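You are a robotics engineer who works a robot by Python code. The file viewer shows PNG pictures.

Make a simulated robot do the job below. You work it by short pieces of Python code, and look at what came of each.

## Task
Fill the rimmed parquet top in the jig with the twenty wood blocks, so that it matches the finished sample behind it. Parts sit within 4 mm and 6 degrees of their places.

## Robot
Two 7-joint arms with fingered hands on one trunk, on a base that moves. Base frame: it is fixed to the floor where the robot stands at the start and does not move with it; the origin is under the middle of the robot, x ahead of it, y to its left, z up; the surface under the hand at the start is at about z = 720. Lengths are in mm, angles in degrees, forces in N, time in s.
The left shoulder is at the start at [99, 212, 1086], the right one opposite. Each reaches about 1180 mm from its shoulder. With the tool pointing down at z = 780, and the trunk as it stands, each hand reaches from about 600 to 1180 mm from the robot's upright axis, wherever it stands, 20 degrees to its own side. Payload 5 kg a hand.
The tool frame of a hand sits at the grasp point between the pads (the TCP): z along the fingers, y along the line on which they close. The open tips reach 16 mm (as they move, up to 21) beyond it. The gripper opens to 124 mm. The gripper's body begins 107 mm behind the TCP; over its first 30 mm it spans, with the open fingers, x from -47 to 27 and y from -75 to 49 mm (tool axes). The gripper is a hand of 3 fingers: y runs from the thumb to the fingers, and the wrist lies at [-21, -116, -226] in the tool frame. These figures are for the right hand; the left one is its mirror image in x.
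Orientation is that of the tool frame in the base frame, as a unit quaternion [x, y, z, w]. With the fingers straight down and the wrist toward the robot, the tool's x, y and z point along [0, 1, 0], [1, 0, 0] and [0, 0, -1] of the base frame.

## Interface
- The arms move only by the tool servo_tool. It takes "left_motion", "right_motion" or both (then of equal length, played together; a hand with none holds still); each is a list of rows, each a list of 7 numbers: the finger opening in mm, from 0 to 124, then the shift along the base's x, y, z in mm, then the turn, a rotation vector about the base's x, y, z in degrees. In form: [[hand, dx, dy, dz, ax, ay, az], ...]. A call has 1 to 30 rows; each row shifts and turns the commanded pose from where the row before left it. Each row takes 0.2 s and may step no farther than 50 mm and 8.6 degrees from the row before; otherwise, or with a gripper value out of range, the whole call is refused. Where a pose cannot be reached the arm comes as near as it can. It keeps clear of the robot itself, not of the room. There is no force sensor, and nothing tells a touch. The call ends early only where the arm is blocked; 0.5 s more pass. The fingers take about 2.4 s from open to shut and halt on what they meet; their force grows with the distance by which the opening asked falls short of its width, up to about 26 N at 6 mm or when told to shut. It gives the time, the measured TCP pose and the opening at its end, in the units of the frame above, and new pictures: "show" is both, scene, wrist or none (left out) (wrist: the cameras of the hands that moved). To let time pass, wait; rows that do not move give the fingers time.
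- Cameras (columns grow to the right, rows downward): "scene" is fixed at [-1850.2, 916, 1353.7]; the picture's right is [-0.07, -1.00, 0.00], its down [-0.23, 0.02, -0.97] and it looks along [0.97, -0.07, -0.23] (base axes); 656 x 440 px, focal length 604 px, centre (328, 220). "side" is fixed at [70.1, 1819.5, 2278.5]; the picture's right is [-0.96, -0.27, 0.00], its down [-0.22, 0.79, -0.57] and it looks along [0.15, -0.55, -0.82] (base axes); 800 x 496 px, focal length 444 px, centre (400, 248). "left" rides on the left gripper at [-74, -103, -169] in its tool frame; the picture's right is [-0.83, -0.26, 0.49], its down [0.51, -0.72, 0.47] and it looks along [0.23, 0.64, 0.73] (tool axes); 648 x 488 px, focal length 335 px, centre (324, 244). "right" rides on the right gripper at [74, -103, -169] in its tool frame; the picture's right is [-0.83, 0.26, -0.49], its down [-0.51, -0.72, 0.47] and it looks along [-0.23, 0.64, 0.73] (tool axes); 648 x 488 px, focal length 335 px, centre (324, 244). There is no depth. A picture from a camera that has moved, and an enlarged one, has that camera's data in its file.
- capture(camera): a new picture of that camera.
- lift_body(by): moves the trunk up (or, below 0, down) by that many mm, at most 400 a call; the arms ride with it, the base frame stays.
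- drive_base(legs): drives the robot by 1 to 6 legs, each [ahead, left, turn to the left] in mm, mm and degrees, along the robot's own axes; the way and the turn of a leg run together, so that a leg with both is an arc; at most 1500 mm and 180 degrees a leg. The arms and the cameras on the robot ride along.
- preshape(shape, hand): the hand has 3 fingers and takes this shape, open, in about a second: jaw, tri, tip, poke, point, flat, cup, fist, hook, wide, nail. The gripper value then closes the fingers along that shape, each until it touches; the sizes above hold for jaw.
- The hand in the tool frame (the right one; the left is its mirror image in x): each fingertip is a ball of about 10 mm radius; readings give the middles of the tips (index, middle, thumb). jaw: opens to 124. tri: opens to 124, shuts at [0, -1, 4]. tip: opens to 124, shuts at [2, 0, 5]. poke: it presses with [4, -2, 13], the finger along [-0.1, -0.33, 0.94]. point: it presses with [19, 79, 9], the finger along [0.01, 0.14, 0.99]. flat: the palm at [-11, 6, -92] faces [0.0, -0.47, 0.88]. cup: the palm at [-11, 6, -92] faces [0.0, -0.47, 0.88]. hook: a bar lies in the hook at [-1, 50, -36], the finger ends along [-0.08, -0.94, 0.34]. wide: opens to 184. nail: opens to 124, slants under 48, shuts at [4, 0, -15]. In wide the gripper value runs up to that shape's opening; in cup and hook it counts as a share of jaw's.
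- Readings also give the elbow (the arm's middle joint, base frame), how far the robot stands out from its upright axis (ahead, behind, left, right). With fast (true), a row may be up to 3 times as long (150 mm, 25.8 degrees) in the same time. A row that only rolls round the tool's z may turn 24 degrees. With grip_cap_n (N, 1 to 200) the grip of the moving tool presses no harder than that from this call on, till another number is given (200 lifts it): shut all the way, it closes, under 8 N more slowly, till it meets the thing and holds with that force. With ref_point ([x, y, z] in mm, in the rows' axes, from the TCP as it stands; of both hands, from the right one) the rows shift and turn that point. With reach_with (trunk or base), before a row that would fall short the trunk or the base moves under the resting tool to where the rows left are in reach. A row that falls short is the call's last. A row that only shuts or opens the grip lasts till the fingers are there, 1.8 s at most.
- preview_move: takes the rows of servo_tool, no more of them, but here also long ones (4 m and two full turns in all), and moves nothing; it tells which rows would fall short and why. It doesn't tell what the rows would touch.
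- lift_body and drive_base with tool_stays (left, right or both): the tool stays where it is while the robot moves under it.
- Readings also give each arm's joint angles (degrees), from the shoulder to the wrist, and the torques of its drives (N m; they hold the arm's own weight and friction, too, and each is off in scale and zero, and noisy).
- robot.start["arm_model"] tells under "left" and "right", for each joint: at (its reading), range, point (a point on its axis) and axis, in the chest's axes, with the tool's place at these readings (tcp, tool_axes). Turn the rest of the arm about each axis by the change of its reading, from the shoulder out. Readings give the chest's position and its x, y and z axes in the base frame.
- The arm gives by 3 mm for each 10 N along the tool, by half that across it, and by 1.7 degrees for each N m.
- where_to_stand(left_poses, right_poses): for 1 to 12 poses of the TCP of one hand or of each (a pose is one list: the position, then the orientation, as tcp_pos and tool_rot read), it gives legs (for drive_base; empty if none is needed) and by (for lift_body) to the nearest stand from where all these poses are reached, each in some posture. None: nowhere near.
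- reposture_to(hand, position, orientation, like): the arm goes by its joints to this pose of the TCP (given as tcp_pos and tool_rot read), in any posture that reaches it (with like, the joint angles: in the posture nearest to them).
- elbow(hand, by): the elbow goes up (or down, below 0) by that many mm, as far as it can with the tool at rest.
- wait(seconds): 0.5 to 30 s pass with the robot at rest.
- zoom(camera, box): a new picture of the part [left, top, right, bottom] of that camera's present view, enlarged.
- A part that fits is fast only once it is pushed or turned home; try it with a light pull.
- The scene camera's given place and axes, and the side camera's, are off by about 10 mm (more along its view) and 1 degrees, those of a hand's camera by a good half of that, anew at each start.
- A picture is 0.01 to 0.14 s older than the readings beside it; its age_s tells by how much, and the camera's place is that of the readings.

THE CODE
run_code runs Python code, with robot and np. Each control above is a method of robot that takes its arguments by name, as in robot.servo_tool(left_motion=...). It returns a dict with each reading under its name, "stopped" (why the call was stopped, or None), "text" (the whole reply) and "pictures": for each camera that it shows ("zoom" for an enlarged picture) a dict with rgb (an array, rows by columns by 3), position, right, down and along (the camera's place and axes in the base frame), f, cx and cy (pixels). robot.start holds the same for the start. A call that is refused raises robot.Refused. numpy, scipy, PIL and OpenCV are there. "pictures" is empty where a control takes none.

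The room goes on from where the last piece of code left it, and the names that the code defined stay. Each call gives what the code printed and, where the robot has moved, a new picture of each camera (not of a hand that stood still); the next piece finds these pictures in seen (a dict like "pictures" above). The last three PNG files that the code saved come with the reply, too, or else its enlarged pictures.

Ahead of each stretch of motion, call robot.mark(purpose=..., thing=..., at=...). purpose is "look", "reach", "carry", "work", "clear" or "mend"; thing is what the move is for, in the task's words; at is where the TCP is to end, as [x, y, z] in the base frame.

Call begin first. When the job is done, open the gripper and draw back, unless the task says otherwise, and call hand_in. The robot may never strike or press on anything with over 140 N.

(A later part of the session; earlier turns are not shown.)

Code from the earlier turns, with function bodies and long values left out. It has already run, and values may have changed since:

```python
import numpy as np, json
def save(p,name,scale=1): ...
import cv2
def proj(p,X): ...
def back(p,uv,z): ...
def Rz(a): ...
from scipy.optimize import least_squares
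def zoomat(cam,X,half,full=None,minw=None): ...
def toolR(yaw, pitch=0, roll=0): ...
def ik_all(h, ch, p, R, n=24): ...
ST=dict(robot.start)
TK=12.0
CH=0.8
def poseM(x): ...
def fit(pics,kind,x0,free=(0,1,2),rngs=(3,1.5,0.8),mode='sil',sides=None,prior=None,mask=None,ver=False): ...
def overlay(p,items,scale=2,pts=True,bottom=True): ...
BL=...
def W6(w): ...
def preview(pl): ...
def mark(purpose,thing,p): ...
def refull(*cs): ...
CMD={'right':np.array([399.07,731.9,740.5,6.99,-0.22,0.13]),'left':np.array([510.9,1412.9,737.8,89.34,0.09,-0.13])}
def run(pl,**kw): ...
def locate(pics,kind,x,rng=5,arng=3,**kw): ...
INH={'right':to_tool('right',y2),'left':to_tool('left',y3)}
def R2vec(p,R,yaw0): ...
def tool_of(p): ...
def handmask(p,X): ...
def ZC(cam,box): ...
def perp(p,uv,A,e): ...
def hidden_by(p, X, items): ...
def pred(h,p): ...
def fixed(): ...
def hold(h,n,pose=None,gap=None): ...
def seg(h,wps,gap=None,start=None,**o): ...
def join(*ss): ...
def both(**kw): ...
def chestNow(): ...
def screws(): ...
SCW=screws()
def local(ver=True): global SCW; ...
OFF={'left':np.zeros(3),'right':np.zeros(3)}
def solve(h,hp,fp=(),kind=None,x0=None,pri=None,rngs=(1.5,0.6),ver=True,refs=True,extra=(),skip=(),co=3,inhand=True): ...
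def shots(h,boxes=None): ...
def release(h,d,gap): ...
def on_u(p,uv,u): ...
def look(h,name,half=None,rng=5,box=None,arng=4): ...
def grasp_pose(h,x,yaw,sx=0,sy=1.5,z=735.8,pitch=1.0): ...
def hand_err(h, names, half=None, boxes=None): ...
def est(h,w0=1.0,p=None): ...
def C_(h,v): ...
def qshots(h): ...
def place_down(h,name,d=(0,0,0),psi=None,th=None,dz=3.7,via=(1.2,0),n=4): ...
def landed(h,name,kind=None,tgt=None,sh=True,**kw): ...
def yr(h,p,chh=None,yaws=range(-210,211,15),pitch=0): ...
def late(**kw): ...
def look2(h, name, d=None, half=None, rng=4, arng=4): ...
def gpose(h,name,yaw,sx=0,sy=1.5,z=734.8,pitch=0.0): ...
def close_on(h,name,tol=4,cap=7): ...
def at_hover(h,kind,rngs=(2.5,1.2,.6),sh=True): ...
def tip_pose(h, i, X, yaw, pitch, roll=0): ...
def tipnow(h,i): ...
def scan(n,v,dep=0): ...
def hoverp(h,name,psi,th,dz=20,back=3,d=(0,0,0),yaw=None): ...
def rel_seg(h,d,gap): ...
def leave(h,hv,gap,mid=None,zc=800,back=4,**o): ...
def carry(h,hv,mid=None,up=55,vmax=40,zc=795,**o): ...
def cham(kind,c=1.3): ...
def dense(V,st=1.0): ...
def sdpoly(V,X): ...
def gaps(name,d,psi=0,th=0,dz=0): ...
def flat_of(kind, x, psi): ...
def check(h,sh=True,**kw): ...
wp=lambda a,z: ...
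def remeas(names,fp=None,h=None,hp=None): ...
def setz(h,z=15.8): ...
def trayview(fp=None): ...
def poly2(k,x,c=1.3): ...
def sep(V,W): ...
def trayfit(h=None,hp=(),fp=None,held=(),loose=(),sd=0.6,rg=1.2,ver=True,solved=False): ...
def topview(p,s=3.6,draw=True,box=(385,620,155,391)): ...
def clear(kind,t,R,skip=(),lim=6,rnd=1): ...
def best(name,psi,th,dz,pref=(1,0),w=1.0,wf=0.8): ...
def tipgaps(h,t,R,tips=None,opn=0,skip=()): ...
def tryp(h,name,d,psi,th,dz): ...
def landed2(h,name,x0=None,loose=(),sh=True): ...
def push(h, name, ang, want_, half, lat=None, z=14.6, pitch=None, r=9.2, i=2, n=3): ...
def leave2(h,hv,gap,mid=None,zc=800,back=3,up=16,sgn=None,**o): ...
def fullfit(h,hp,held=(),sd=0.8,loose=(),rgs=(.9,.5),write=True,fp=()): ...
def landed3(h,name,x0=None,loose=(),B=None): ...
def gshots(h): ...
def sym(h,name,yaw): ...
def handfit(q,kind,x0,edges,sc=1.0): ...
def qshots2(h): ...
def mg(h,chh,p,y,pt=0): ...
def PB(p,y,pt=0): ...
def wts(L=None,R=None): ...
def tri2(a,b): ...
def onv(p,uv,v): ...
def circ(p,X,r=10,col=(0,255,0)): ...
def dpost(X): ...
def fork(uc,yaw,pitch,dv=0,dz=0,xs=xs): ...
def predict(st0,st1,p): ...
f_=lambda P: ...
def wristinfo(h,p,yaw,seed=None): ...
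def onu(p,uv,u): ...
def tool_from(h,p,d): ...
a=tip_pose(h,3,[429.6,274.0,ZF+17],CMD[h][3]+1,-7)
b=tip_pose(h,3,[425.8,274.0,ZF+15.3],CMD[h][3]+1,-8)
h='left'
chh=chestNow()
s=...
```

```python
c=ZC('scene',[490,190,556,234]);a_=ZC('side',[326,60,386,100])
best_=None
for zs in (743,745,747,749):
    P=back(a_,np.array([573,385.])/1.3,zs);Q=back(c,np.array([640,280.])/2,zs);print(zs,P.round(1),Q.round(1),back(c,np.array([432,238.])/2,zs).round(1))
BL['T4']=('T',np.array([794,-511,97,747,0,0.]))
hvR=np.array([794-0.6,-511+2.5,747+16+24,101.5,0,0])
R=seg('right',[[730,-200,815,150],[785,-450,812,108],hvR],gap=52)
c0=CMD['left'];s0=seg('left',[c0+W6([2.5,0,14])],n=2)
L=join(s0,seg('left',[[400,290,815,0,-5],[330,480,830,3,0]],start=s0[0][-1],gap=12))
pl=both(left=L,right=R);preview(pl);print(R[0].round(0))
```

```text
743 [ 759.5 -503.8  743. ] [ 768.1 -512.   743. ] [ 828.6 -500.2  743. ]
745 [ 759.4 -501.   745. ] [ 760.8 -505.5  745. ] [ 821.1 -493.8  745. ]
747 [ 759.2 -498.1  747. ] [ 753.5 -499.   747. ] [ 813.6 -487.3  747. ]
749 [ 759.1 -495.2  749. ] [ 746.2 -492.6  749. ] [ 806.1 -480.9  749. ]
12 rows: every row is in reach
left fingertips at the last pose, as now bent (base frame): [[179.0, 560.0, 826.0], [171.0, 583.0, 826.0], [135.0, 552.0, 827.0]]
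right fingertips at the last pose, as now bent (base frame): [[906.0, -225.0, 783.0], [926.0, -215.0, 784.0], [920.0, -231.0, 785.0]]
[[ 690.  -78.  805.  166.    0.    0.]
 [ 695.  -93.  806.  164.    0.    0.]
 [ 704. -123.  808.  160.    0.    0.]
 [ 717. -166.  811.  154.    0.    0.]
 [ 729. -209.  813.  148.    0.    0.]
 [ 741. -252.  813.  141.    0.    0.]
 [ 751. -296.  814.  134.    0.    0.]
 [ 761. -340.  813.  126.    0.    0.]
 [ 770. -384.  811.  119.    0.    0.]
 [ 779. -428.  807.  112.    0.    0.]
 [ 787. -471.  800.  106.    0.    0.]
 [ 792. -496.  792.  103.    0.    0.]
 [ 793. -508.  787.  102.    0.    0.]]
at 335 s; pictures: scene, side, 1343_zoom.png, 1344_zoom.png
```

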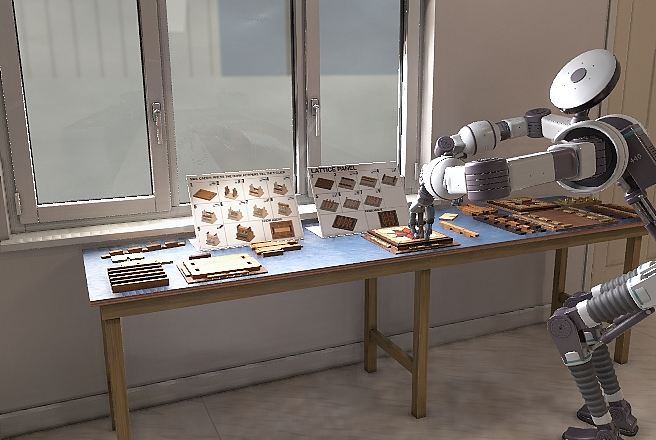

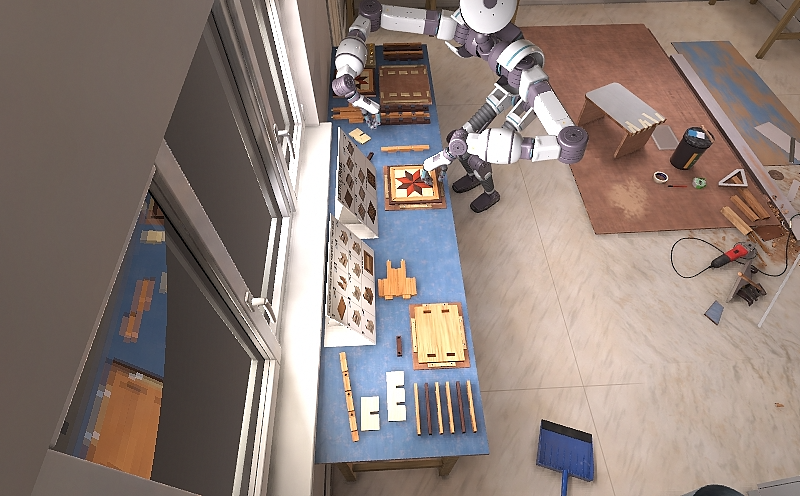

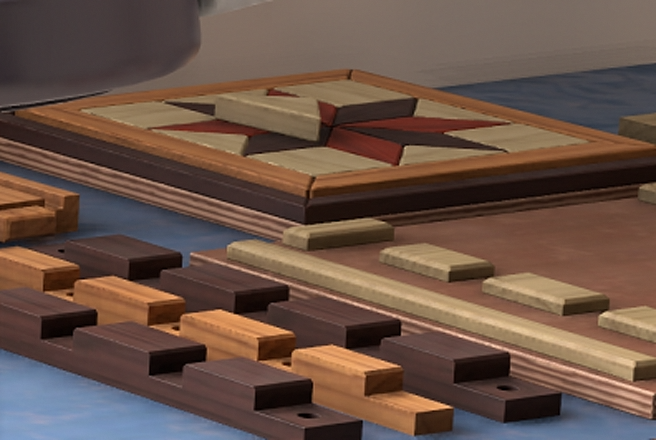

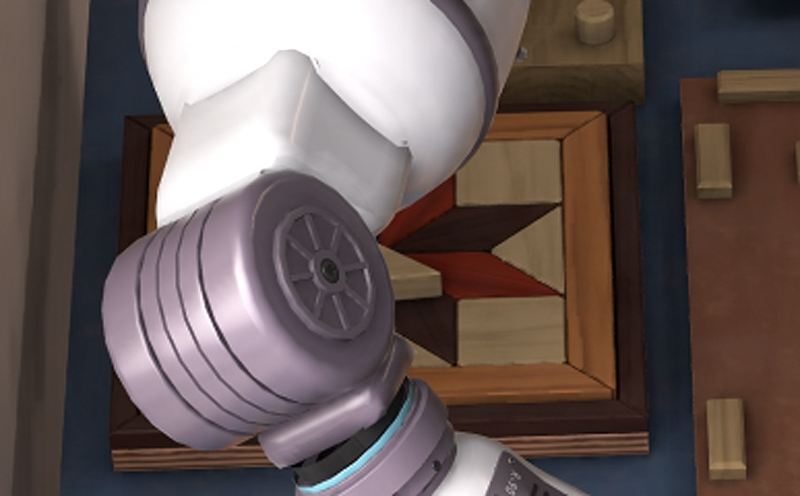

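```python
mark('mend','wood block: the last triangle, fallen on the sample',hvR)
r=run(pl)
OFF['right']=np.array([0.,-2,.6]);est('right');refull('right')
p=zoomat('right',[794,-511,753],60);save(overlay(p,[('T',np.array([794,-511,97,745.5,0,0]),(255,255,0))],1.5,pts=False),'a.png')
save(ZC('side',[326,60,386,100]),'b.png')
```

```text
left [328.48 480.86 828.5    2.91   0.06   0.32] err [-1.52  0.86 -1.5  -0.09  0.06  0.32] gap 14.7 
    q [124.0, 90.3, -91.5, 106.7, 96.4, -50.1, -12.8] elbow [-213.  361. 1084.] tips [[-8.4, 15.1, 4.9], [14.6, 15.6, 4.2], [0.2, -17.3, 3.6]]
right [ 792.2  -510.96  787.1   101.53    0.09    0.33] err [-1.2  -2.46  0.1   0.03  0.09  0.33] gap 51.4 
    q [139.1, 90.6, -111.4, 96.6, 125.2, -69.3, -75.6] elbow [ 465. -845. 1080.] tips [[9.3, 36.6, 5.6], [-15.2, 35.7, 3.9], [-0.1, -37.5, 2.5]]
at 338 s; pictures: scene, right, left, side, a.png, b.png
```

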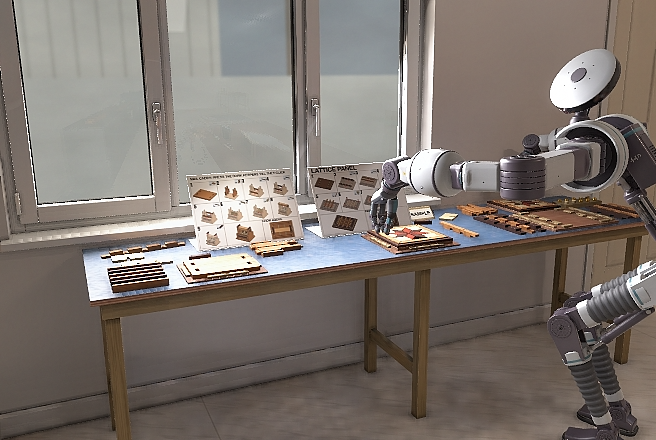

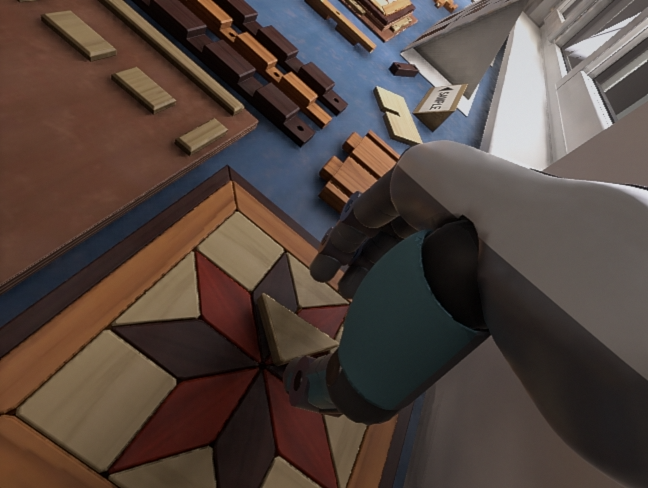

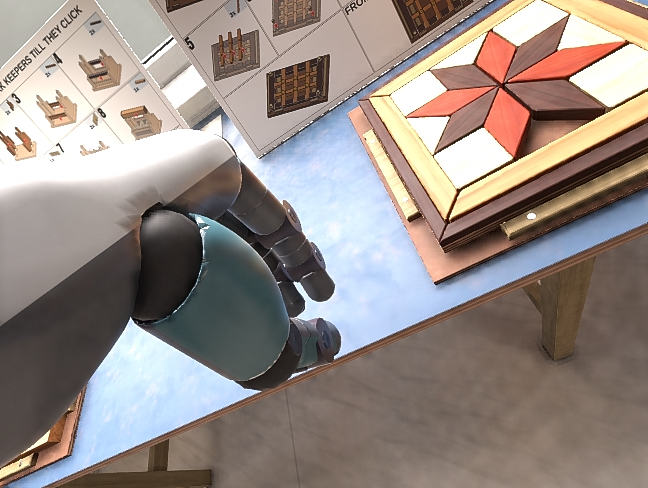

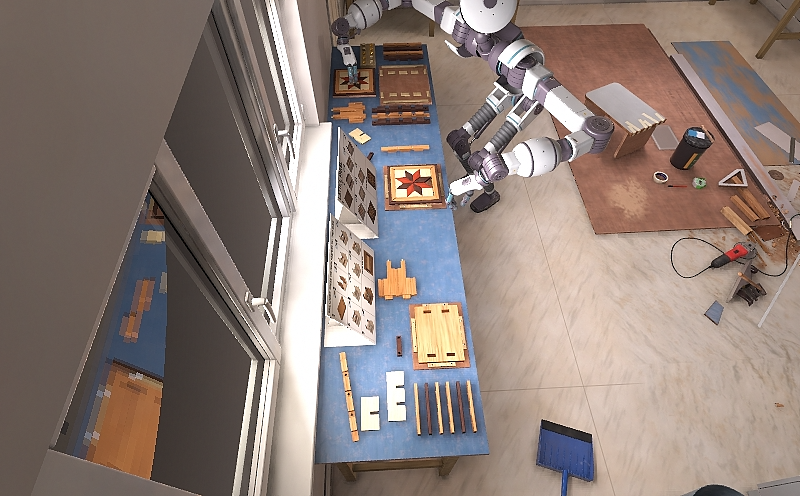

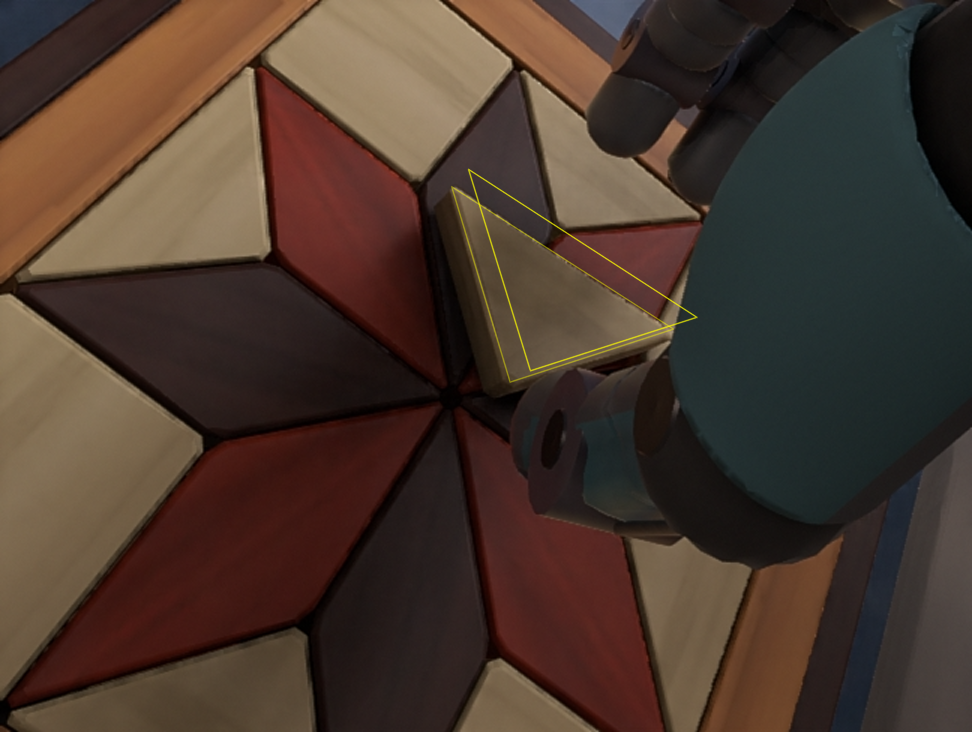

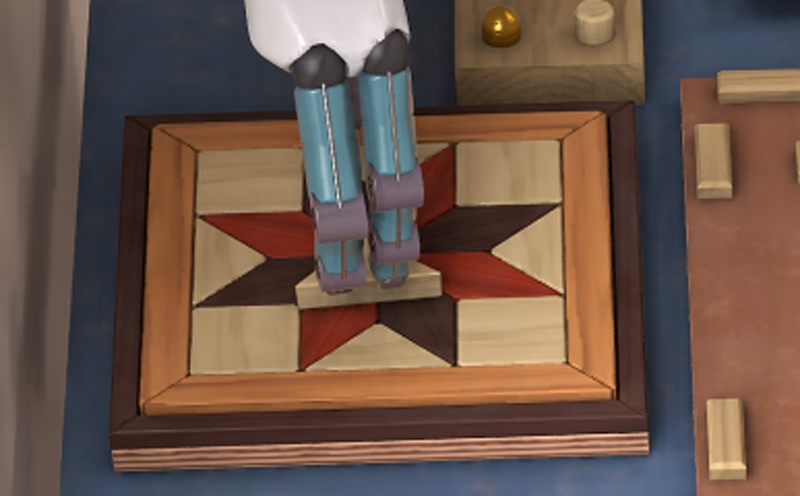

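```python
h='right';p=zoomat('right',[794,-511,753],60)
J={(0,0):(450,397),(-35.36,35.36):(420,187),(-50,0):(272,260),(-35.36,-35.36):(208,442),(0,-50):(312,627),(35.36,-35.36):(492,655),(0,50):(553,235),(-85.36,35.36):(260,63),(-35.36,85.36):(517,65),(-85.36,-35.36):(14,286),(-35.36,-85.36):(2,714)}
def f(y):
    r=[]
    for k,uv in J.items():
        X=np.r_[Rz(np.radians(y[2]))[:2,:2]@np.array(k)+y[:2],y[3]];r.append(proj(p,X)-np.array(uv)/1.5)
    return np.concatenate(r)
s=least_squares(f,[800,-540,0,745],loss='soft_l1');print(s.x.round(2),s.fun.round(1))
SM=s.x.copy()
print('cam tool',(tool_of(p)[0]-CMD[h][:3]).round(2),'OFF',OFF[h].round(2))
for zs in (SM[3]+1,):
    x=locate(p,'T',[790,-513,98,zs],rng=6,arng=4,mask=handmask,ver=True)
save(overlay(p,[('T',x,(255,255,0))],1.5),'a.png')
xT=x.copy()
```

```text
[ 787.47 -537.42    0.33  741.2 ] [ 1.4  0.6 -1.3  2.3  2.5  1.2  5.3  0.2 -1.  -4.5  0.9 -4.4  1.8  0.2 -2.5 -0.7  0.7  0.5 -4.5  0.8 -2.2 -0.8]
cam tool [ 0.81 -1.18  0.84] OFF [-0.13 -1.88  0.51]
T [ 791.79 -515.95   95.9   742.2     0.      0.  ] [(0, 26, 28, -0.02), (1, 20, 20, 0.0), (2, 0, 5, -0.53)]
at 338 s; pictures: a.png
```

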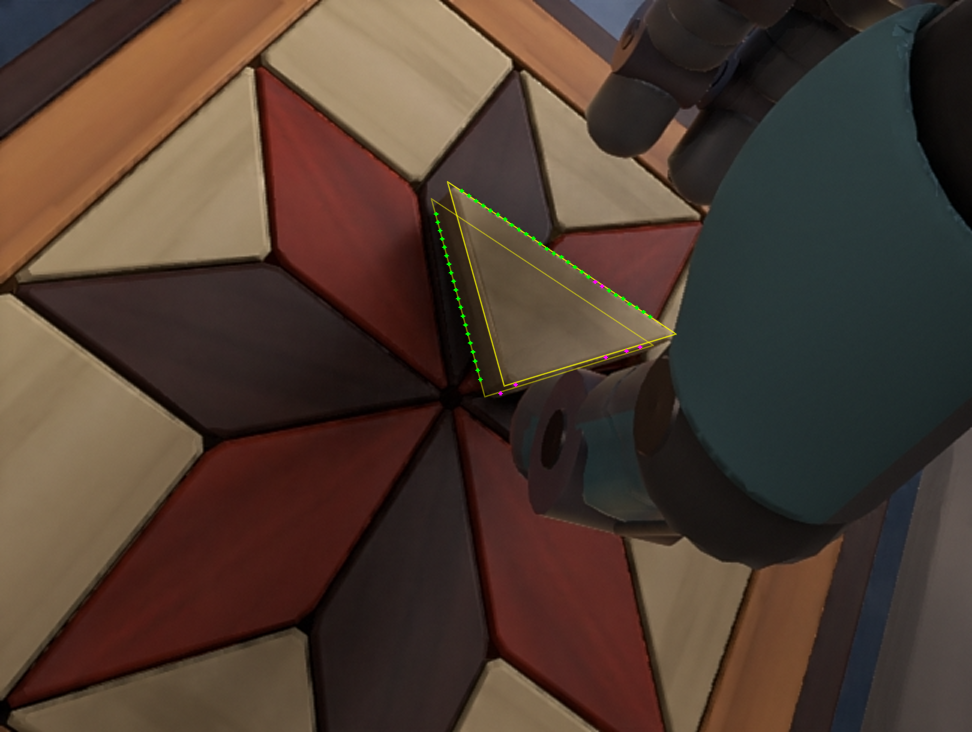

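```python
print(SCW);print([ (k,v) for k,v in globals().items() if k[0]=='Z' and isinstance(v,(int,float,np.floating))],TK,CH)
from scipy.ndimage import map_coordinates,gaussian_filter
ps=[ZC('right',b) for b in ([0,290,240,470],[120,170,360,350],[150,330,360,488])]
lines=[]
a=35.355
for k in range(4):
    Rk=Rz(np.pi/2*k)[:2,:2]
    for A,B in (((0,0),(50,0)),((0,0),(a,a)),((a,a),(50+a,a)),((a,a),(a,50+a)),((50,0),(50+a,a)),((50,0),(50+a,-a)),((50+a,-a),(50+a,a)),((50+a,a),(50+a,50+a)),((50+a,-a),(50+a,-50-a))):
        lines.append((Rk@np.array(A,float),Rk@np.array(B,float)))
def groove(y,rg):
    O=[];Rm=Rz(np.radians(y[2]))[:2,:2]
    for p in ps:
        g=gaussian_filter(np.log(p['rgb'].astype(float).mean(2)+5),.8)
        for A,B in lines:
            e=(B-A)/np.linalg.norm(B-A);n=np.array([-e[1],e[0]]);ts=np.linspace(.2,.8,13);ss=np.arange(-rg,rg+.01,.05)
            P=(A+(B-A)*ts[:,None])[:,None]+ss[None,:,None]*n;X=np.concatenate([P@Rm.T+y[:2],np.full(P.shape[:2]+(1,),y[3])],-1)
            uv=proj(p,X);c=X[:,len(ss)//2]
            if uv.min()<2 or uv[...,0].max()>645 or uv[...,1].max()>485: continue
            if np.any(handmask(p,c)) if np.ndim(handmask(p,c[0]))==0 and False else any(handmask(p,q) or hidden_by(p,q,[('T',xT)]) or sdpoly(poly2('T',xT),q[None,:2])[0]<4 for q in c): continue
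            pr=map_coordinates(g,[uv[...,1]-.5,uv[...,0]-.5],order=1).mean(0);i=pr.argmin()
            if 0<i<len(ss)-1 and min(pr[0],pr[-1])-pr[i]>.15: O.append((p,proj(p,X[[0,-1],i]),A,e))
    return O
y=np.array([787.5,-537.5,.3,742.])
for rg in (3,2,1.5):
    O=groove(y,rg)
    def f(y):
        Rm=Rz(np.radians(y[2]));return np.concatenate([perp(p,uv,Rm@np.r_[A,0]+[y[0],y[1],y[3]],Rm@np.r_[e,0]) for p,uv,A,e in O])
    s=least_squares(f,y,loss='soft_l1',f_scale=.2);y=s.x;print(len(O),y.round(2),np.abs(s.fun).mean().round(2),(np.sqrt(np.diag(np.linalg.inv(s.jac.T@s.jac)))*.2).round(2))
SM=y.copy();print(s.fun.round(1))
```

```text
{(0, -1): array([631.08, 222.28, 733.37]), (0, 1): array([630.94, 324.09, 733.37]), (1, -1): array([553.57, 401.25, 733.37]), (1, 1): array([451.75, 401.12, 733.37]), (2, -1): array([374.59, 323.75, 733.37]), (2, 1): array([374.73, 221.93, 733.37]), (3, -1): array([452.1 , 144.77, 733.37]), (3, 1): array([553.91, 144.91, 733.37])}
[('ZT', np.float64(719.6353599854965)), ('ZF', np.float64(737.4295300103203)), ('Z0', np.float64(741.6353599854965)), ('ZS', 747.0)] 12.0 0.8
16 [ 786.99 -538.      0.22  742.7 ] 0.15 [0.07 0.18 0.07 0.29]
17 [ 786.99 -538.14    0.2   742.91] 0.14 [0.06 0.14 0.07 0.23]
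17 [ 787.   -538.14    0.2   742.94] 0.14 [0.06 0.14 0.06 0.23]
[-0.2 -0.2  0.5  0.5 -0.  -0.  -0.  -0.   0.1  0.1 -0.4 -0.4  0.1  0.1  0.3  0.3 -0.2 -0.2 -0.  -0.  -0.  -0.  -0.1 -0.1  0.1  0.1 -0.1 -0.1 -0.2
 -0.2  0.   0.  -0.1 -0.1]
at 338 s; pictures: 1354_zoom.png, 1355_zoom.png, 1356_zoom.png
```

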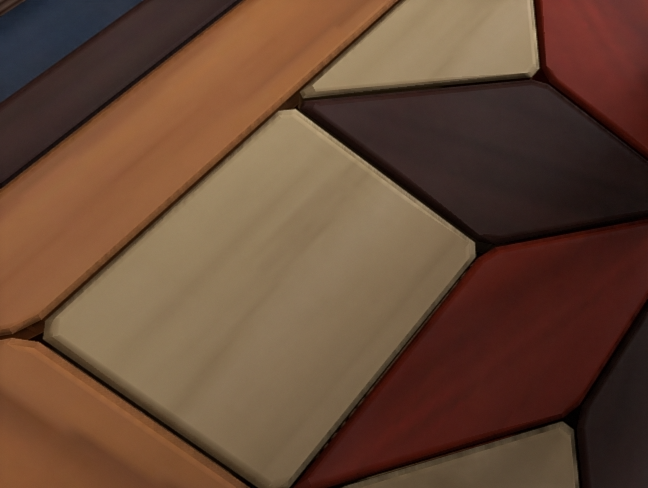

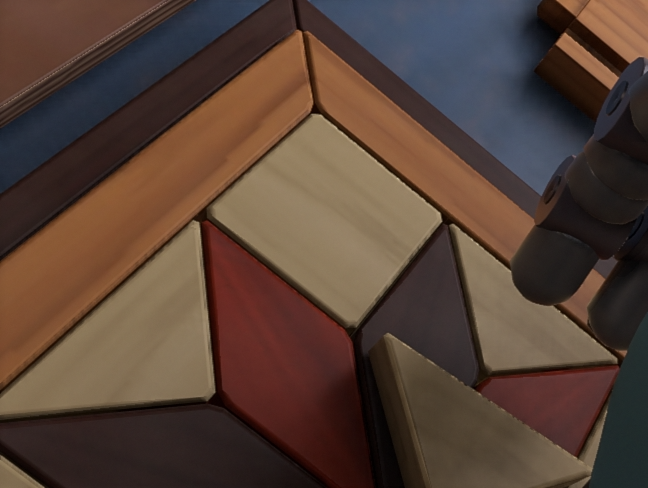

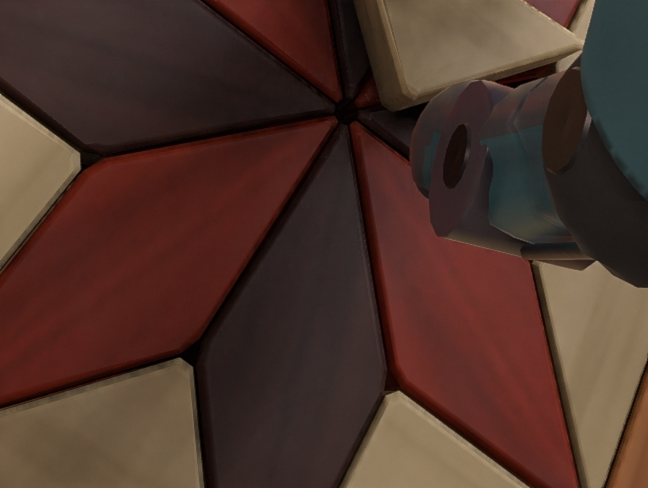

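```python
ZS=743.7;p=ZC('right',[235,235,395,430][:2]+[235+215,235+162]);p2=ZC('right',[230,310,390,430])
x=locate([p],'T',[791.5,-516,96,ZS],rng=3,arng=3,mask=handmask,ver=True);xT=x.copy()
t,R=tool_of(p);tp,Rp=poseM(x);print('in tool',(R.T@(tp-t)).round(2),'rel yaw',round(x[2]-R2vec(t,R,100)[3],2))
def balls(im,p,h,tips,sc,r=10):
    t,R=tool_of(p)
    for c in tips:
        C=t+R@np.array(c,float);d=C-p['position'];L=np.linalg.norm(d);d/=L;e1=np.cross(d,[0,0,1.]);e1/=np.linalg.norm(e1);e2=np.cross(d,e1)
        th=np.linspace(0,2*np.pi,60);P=C+r*(np.cos(th)[:,None]*e1+np.sin(th)[:,None]*e2)
        cv2.polylines(im,[((proj(p,P)*sc-.5)*16).astype(np.int32)],True,(0,255,255),1,cv2.LINE_AA,4)
    return im
g=52;tips=[[8.6,10+g*.496,5],[-16,10+g*.496,5],[0,-11-g*.492,3]]
q=dict(p);q['rgb']=np.clip(p['rgb']*1.6,0,255).astype(np.uint8);q2=dict(p2);q2['rgb']=np.clip(p2['rgb']*1.6,0,255).astype(np.uint8)
save(np.hstack([balls(overlay(q,[('T',x,(255,255,0))],1.3),p,h,tips,1.3),balls(overlay(q2,[('T',x,(255,255,0))],1.3),p2,h,tips,1.3)]),'a.png')
```

```text
T [ 791.7  -516.76   95.98  743.7     0.      0.  ] [(0, 28, 28, 0.01), (1, 20, 20, -0.0), (2, 1, 1, -0.27)]
in tool [ 3.64 -6.41 44.16] rel yaw -5.67
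at 338 s; pictures: a.png
```

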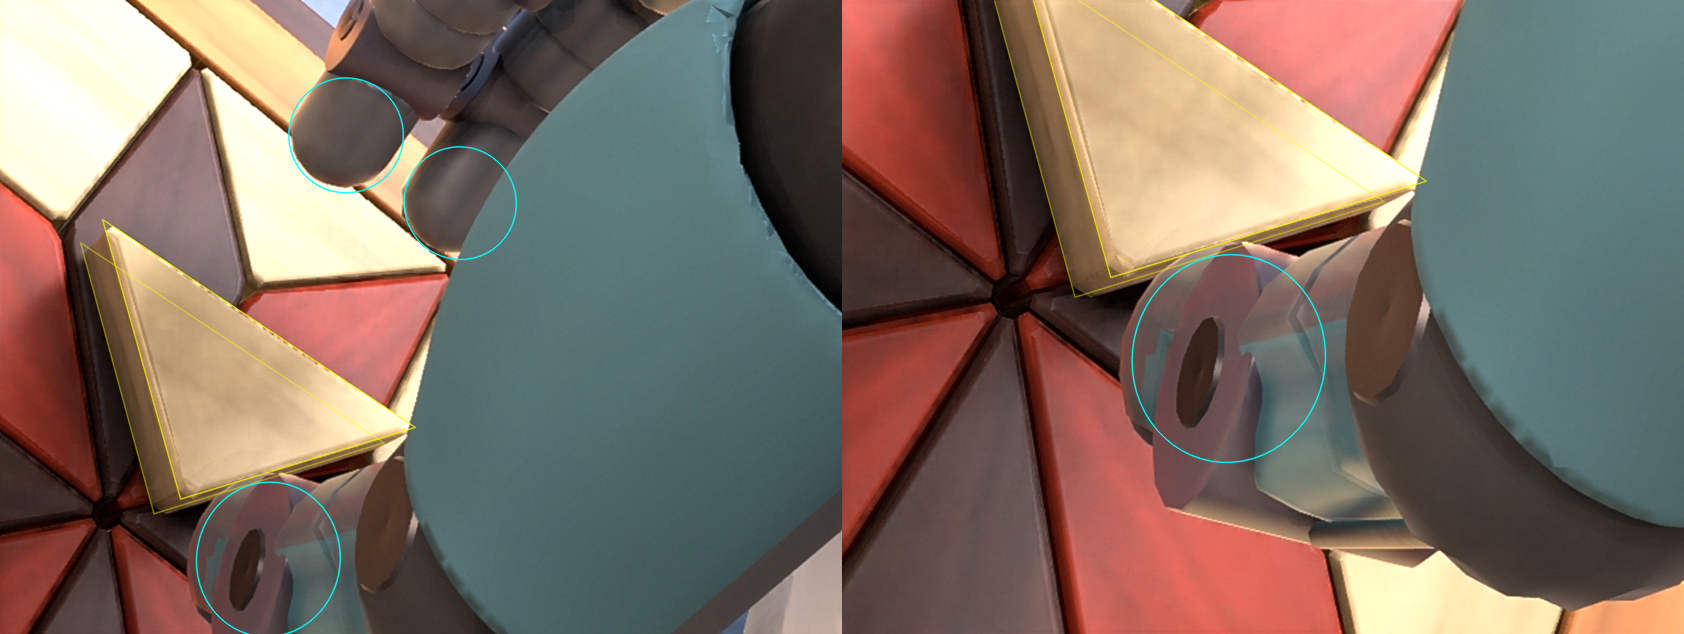

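```python
h='right';Rt=toolR(CMD[h][3]);d=Rt@np.array([3.64+1.5,-6.41+1.5,44.16-17.3]);g=CMD[h]+W6([*d,-1.2]);print(g.round(1))
s=seg(h,[CMD[h]+W6([d[0],d[1],-11,-1.2]),g],n=4,gap=48)
mark('mend','wood block: the last triangle, gripped again',g)
r=run({h:s})
def relT(x0,z=ZS,sh=True,free=(0,1,2)):
    p=ZC('right',[240,235,440,385]);t,R=tool_of(p)
    # height of the sample in this picture, from its joints
    x=locate([p],'T',[*x0[:3],z],rng=3,arng=4,mask=handmask,ver=True);tp,Rp=poseM(x)
    print('in tool',(R.T@(tp-t)).round(2),'rel yaw',round(x[2]-R2vec(t,R,100)[3],2),'tool-cmd',(t-CMD[h][:3]).round(2))
    q=dict(p);q['rgb']=np.clip(p['rgb']*1.5,0,255).astype(np.uint8)
    if sh: save(balls(overlay(q,[('T',x,(255,255,0))],1.6),p,h,ST['right_fingertips'],1.6),'a.png')
    return x
ps=[ZC('right',b) for b in ([0,290,240,470],[60,130,330,333],[150,330,360,488])]
y=SM.copy()
for rg in (3,2,1.5):
    O=groove(y,rg)
    def f(y):
        Rm=Rz(np.radians(y[2]));return np.concatenate([perp(p,uv,Rm@np.r_[A,0]+[y[0],y[1],y[3]],Rm@np.r_[e,0]) for p,uv,A,e in O])
    s_=least_squares(f,y,loss='soft_l1',f_scale=.2);y=s_.x
print(len(O),y.round(2),(y-SM).round(2))
x=relT(xT+np.r_[(y-SM)[:3],0,0,0],ZS+y[3]-SM[3])
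```

```text
[ 789.3 -514.3  760.1  100.3    0.     0. ]
right [ 790.14 -516.38  761.3   100.33    0.      0.47] err [ 0.8  -2.05  1.16  0.03  0.    0.47] gap 48.2 
    q [136.8, 91.0, -112.2, 96.7, 125.3, -66.3, -76.7] elbow [ 460. -845. 1080.] tips [[9.4, 32.8, 5.0], [-15.3, 33.3, 4.9], [0.9, -35.4, 3.4]]
15 [ 787.08 -538.97    0.24  742.81] [ 0.08 -0.83  0.04 -0.13]
T [ 791.94 -517.82   95.96  743.57    0.      0.  ] [(0, 19, 19, 0.06), (1, 20, 20, 0.02), (2, 0, 6, 0.44)]
in tool [-1.23 -1.72 17.5 ] rel yaw -4.47 tool-cmd [ 1.2  -1.95  0.94]
at 339 s; pictures: scene, right, side, a.png
```

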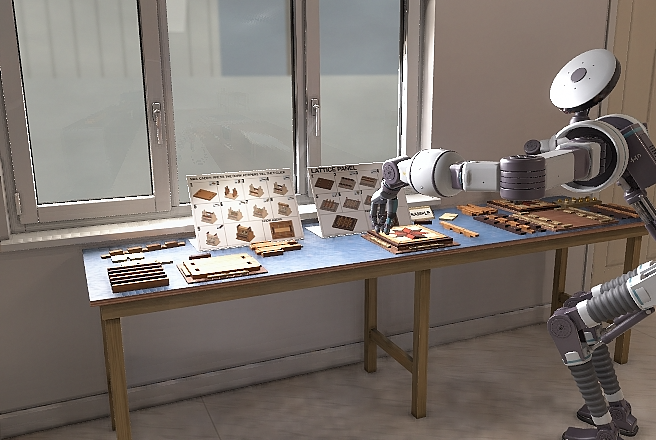

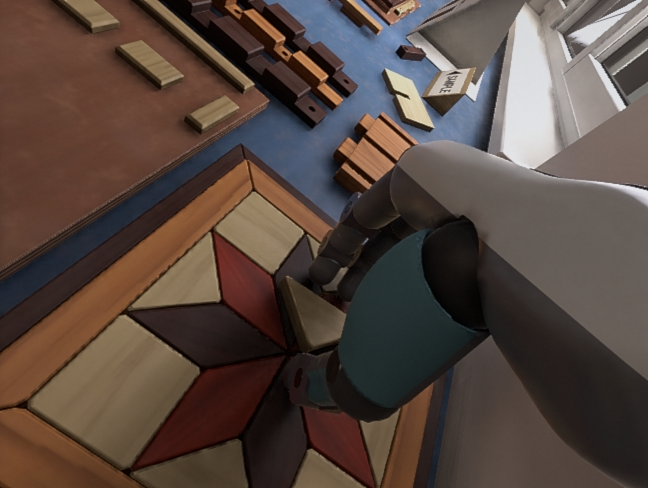

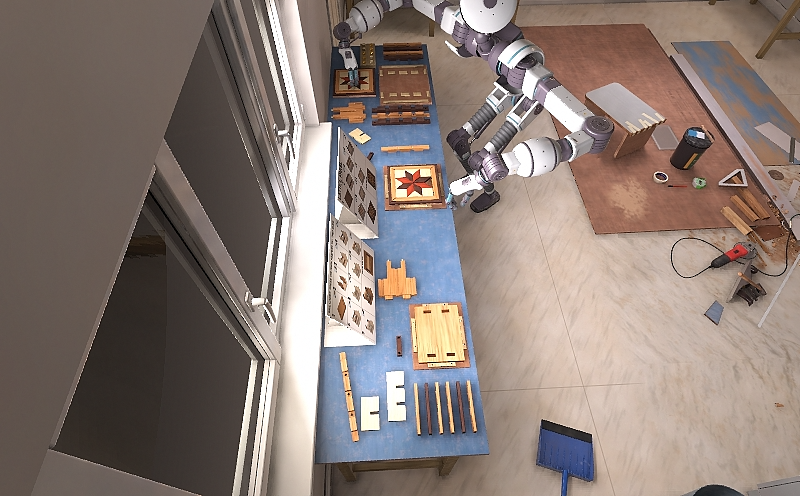

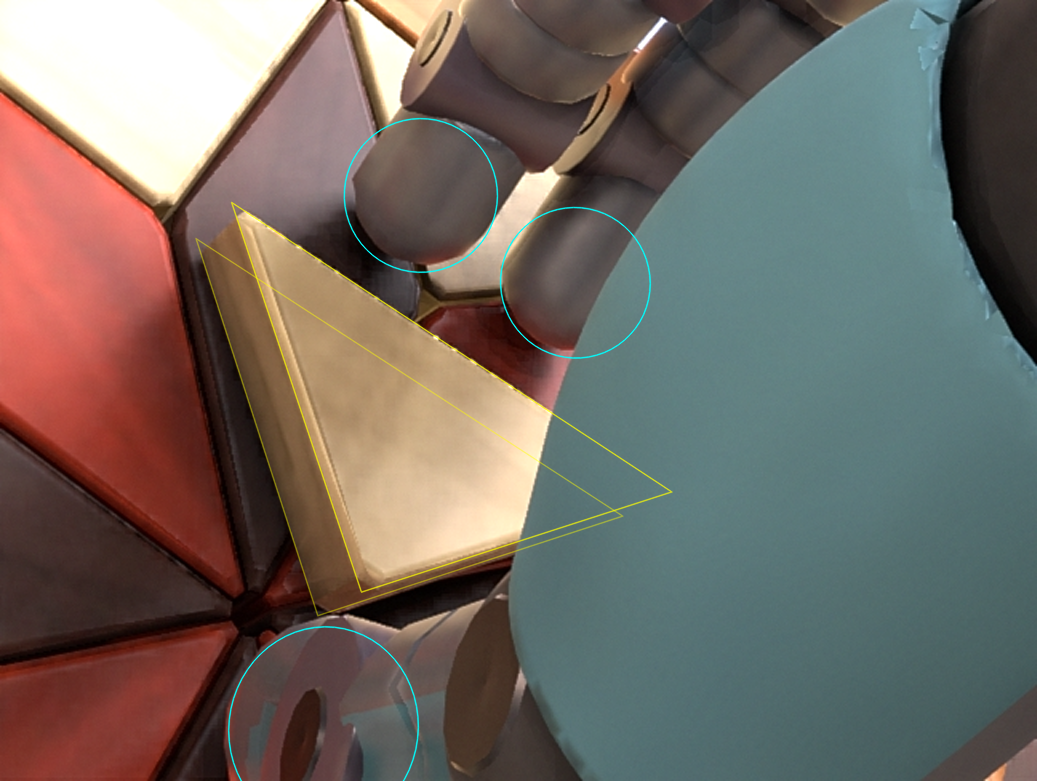

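```python
g=CMD[h]+W6([0,0,-3.2]);mark('mend','wood block: the last triangle, gripped again',g)
s=join(seg(h,[g],n=1),hold(h,1,g),hold(h,1,g,0));r=run({h:s},grip_cap_n=6)
x=relT(x,x[3])
```

```text
right [ 789.66 -513.15  761.2   100.33    0.09    0.33] err [0.31 1.18 4.26 0.03 0.09 0.33] gap 36.2 
    q [136.5, 90.8, -112.2, 96.6, 125.4, -66.0, -76.8] elbow [ 460. -844. 1076.] tips [[8.7, 27.5, 4.6], [-15.1, 24.6, 5.4], [0.4, -31.5, 3.9]]
T [ 791.23 -517.18   95.88  743.57    0.      0.  ] [(0, 14, 14, 0.0), (1, 19, 19, 0.0), (2, 1, 1, 0.26)]
in tool [-0.98 -2.64 17.47] rel yaw -4.5 tool-cmd [ 0.58 -0.37  4.1 ]
at 340 s; pictures: scene, right, side, a.png
```

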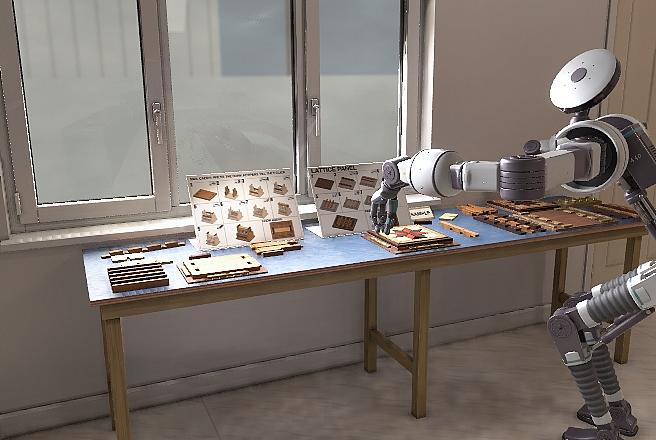

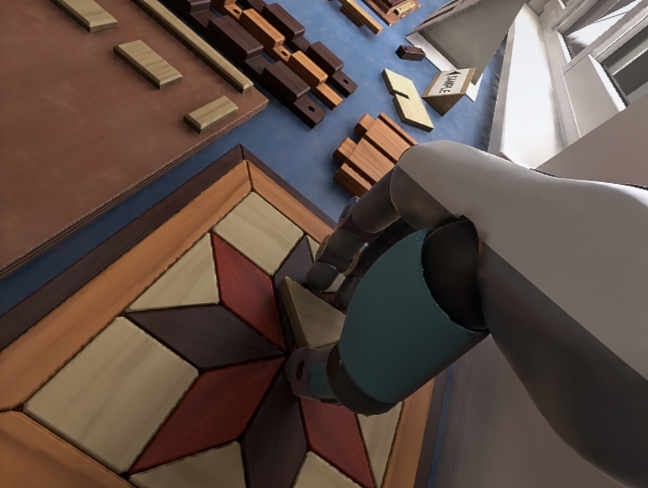

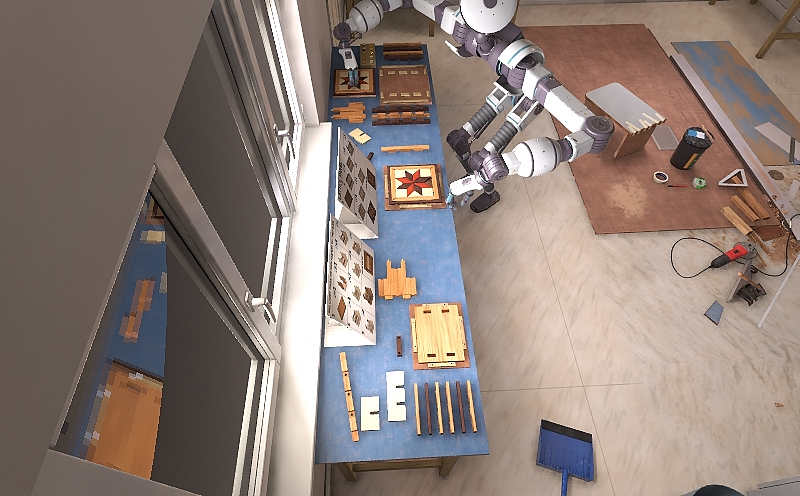

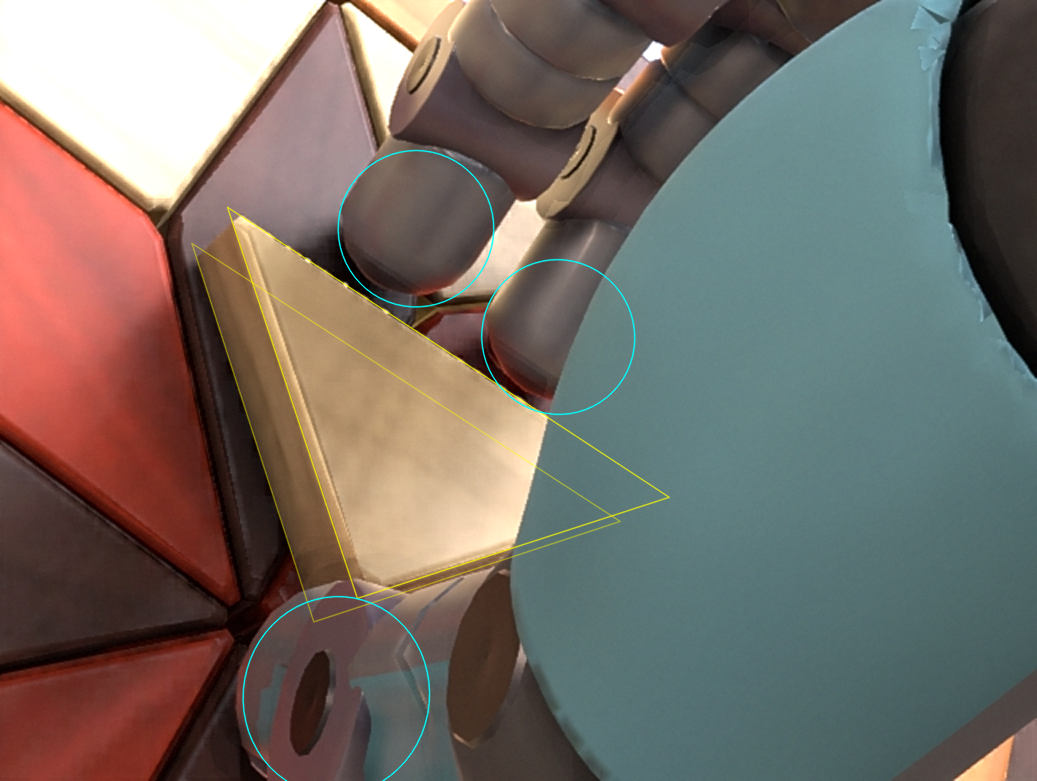

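```python
g=CMD[h]+W6([0,0,2.4]);mark('mend','wood block: the last triangle, gripped again',g)
s=join(seg(h,[g],n=1),hold(h,3,g));r=run({h:s},grip_cap_n=7)
x=relT(x,x[3])
```

```text
right [ 789.69 -516.76  761.3   100.33   -0.02    0.36] err [ 0.35 -2.42  1.96  0.03 -0.02  0.36] gap 26.9 
    q [136.5, 90.9, -112.0, 96.5, 125.4, -66.2, -76.8] elbow [ 460. -844. 1076.] tips [[9.1, 23.1, 4.2], [-15.5, 20.7, 4.1], [0.1, -28.2, 4.2]]
T [ 791.25 -517.8    93.67  743.57    0.      0.  ] [(0, 7, 7, -0.05), (1, 19, 19, 0.0), (2, 1, 1, -0.04)]
in tool [-0.31 -1.43 17.27] rel yaw -6.79 tool-cmd [ 1.46 -2.06  1.49]
at 341 s; pictures: scene, right, side, a.png
```

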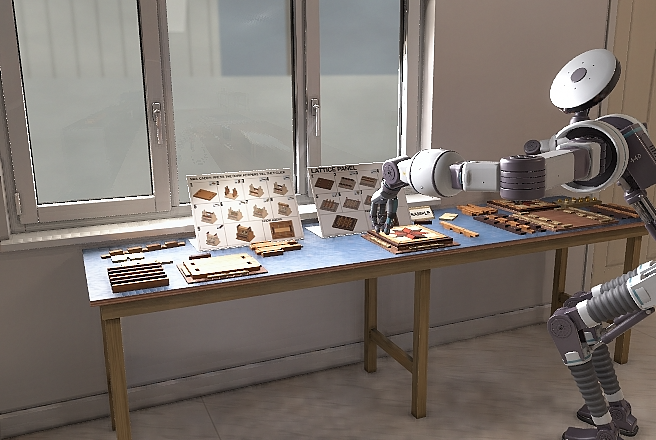

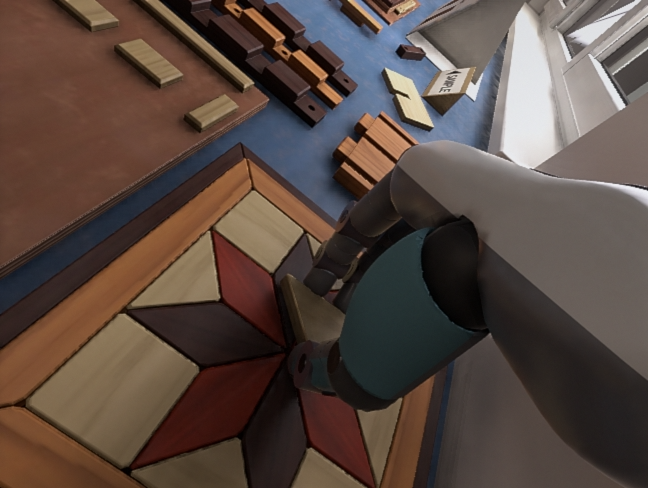

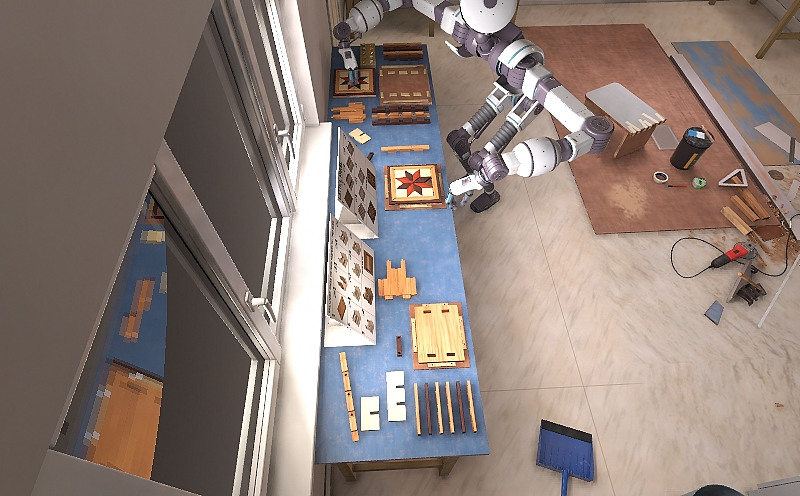

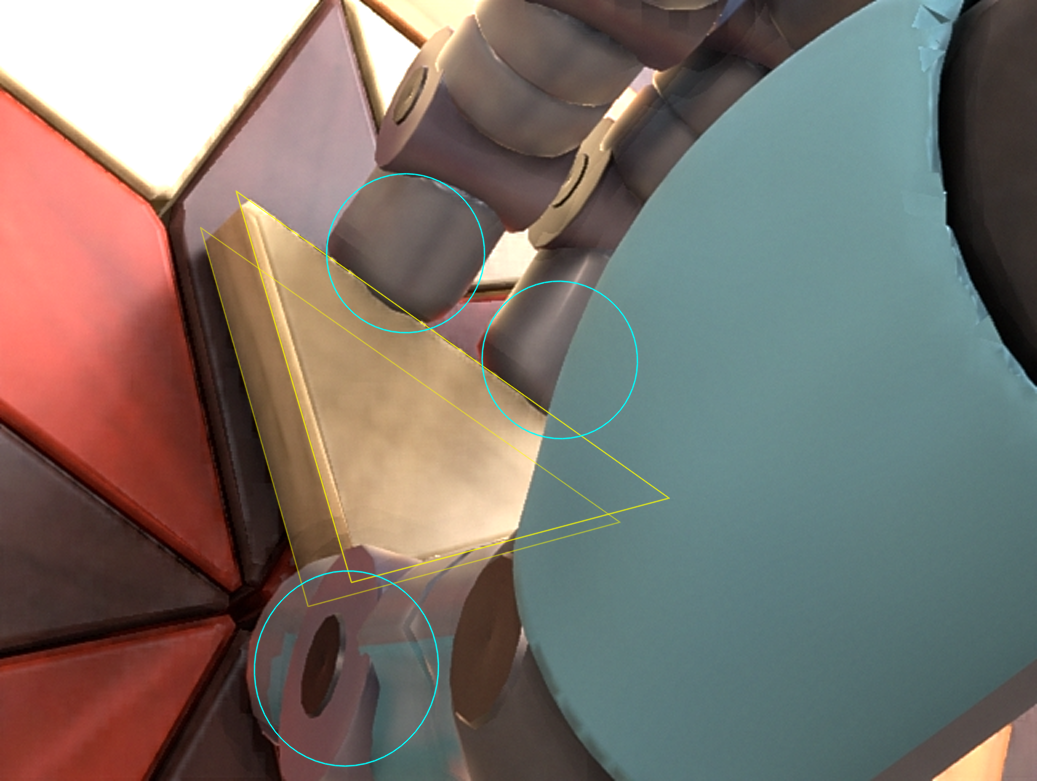

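```python
import time
t,R=tool_of(ZC(h,[240,235,440,385]));tp,Rp=poseM(x);INH[h]=(R.T@(tp-t),R.T@Rp)
g=CMD[h]+W6([0,0,9]);mark('carry','wood block: the last triangle',g)
r=run({h:seg(h,[g],n=2)})
pics=[]
for i in range(4):
    p=ZC('right',[240,235,440,385]);pics.append(p);x0=pred(h,p);t,R=tool_of(p)
    x1=locate([p],'T',x0,rng=2,arng=3,mask=handmask,ver=False);tp,Rp=poseM(x1)
    print(i,'in tool',(R.T@(tp-t)).round(2),'rel yaw',round(x1[2]-R2vec(t,R,100)[3],2),fit.info,p['raw'].get('age_s'))
    time.sleep(.7)
save(np.vstack([np.hstack([overlay(q,[('T',pred(h,q),(255,255,0))],1.1,pts=False) for q in pics[i:i+2]]) for i in (0,2)]),'a.png')
```

```text
right [ 789.79 -516.16  770.6   100.44   -0.02    0.36] err [ 0.45 -1.82  2.26  0.14 -0.02  0.36] gap 26.9 
    q [136.8, 91.2, -111.2, 96.9, 125.0, -67.1, -76.1] elbow [ 454. -846. 1079.] tips [[8.3, 23.0, 5.3], [-15.5, 20.7, 4.1], [0.1, -28.2, 4.2]]
0 in tool [-0.07 -0.98 17.27] rel yaw -8.15 [(0, 6, 6, -0.02), (1, 19, 19, -0.01), (2, 0, 3, -0.46)] None
1 in tool [-0.07 -0.98 17.27] rel yaw -8.15 [(0, 6, 6, -0.02), (1, 19, 19, -0.01), (2, 0, 3, -0.47)] None
2 in tool [-0.08 -1.   17.27] rel yaw -8.16 [(0, 6, 6, -0.01), (1, 19, 19, -0.01), (2, 0, 2, -0.45)] None
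3 in tool [-0.08 -1.   17.27] rel yaw -8.17 [(0, 6, 6, -0.01), (1, 19, 19, -0.01), (2, 0, 2, -0.48)] None
at 342 s; pictures: scene, right, side, a.png
```

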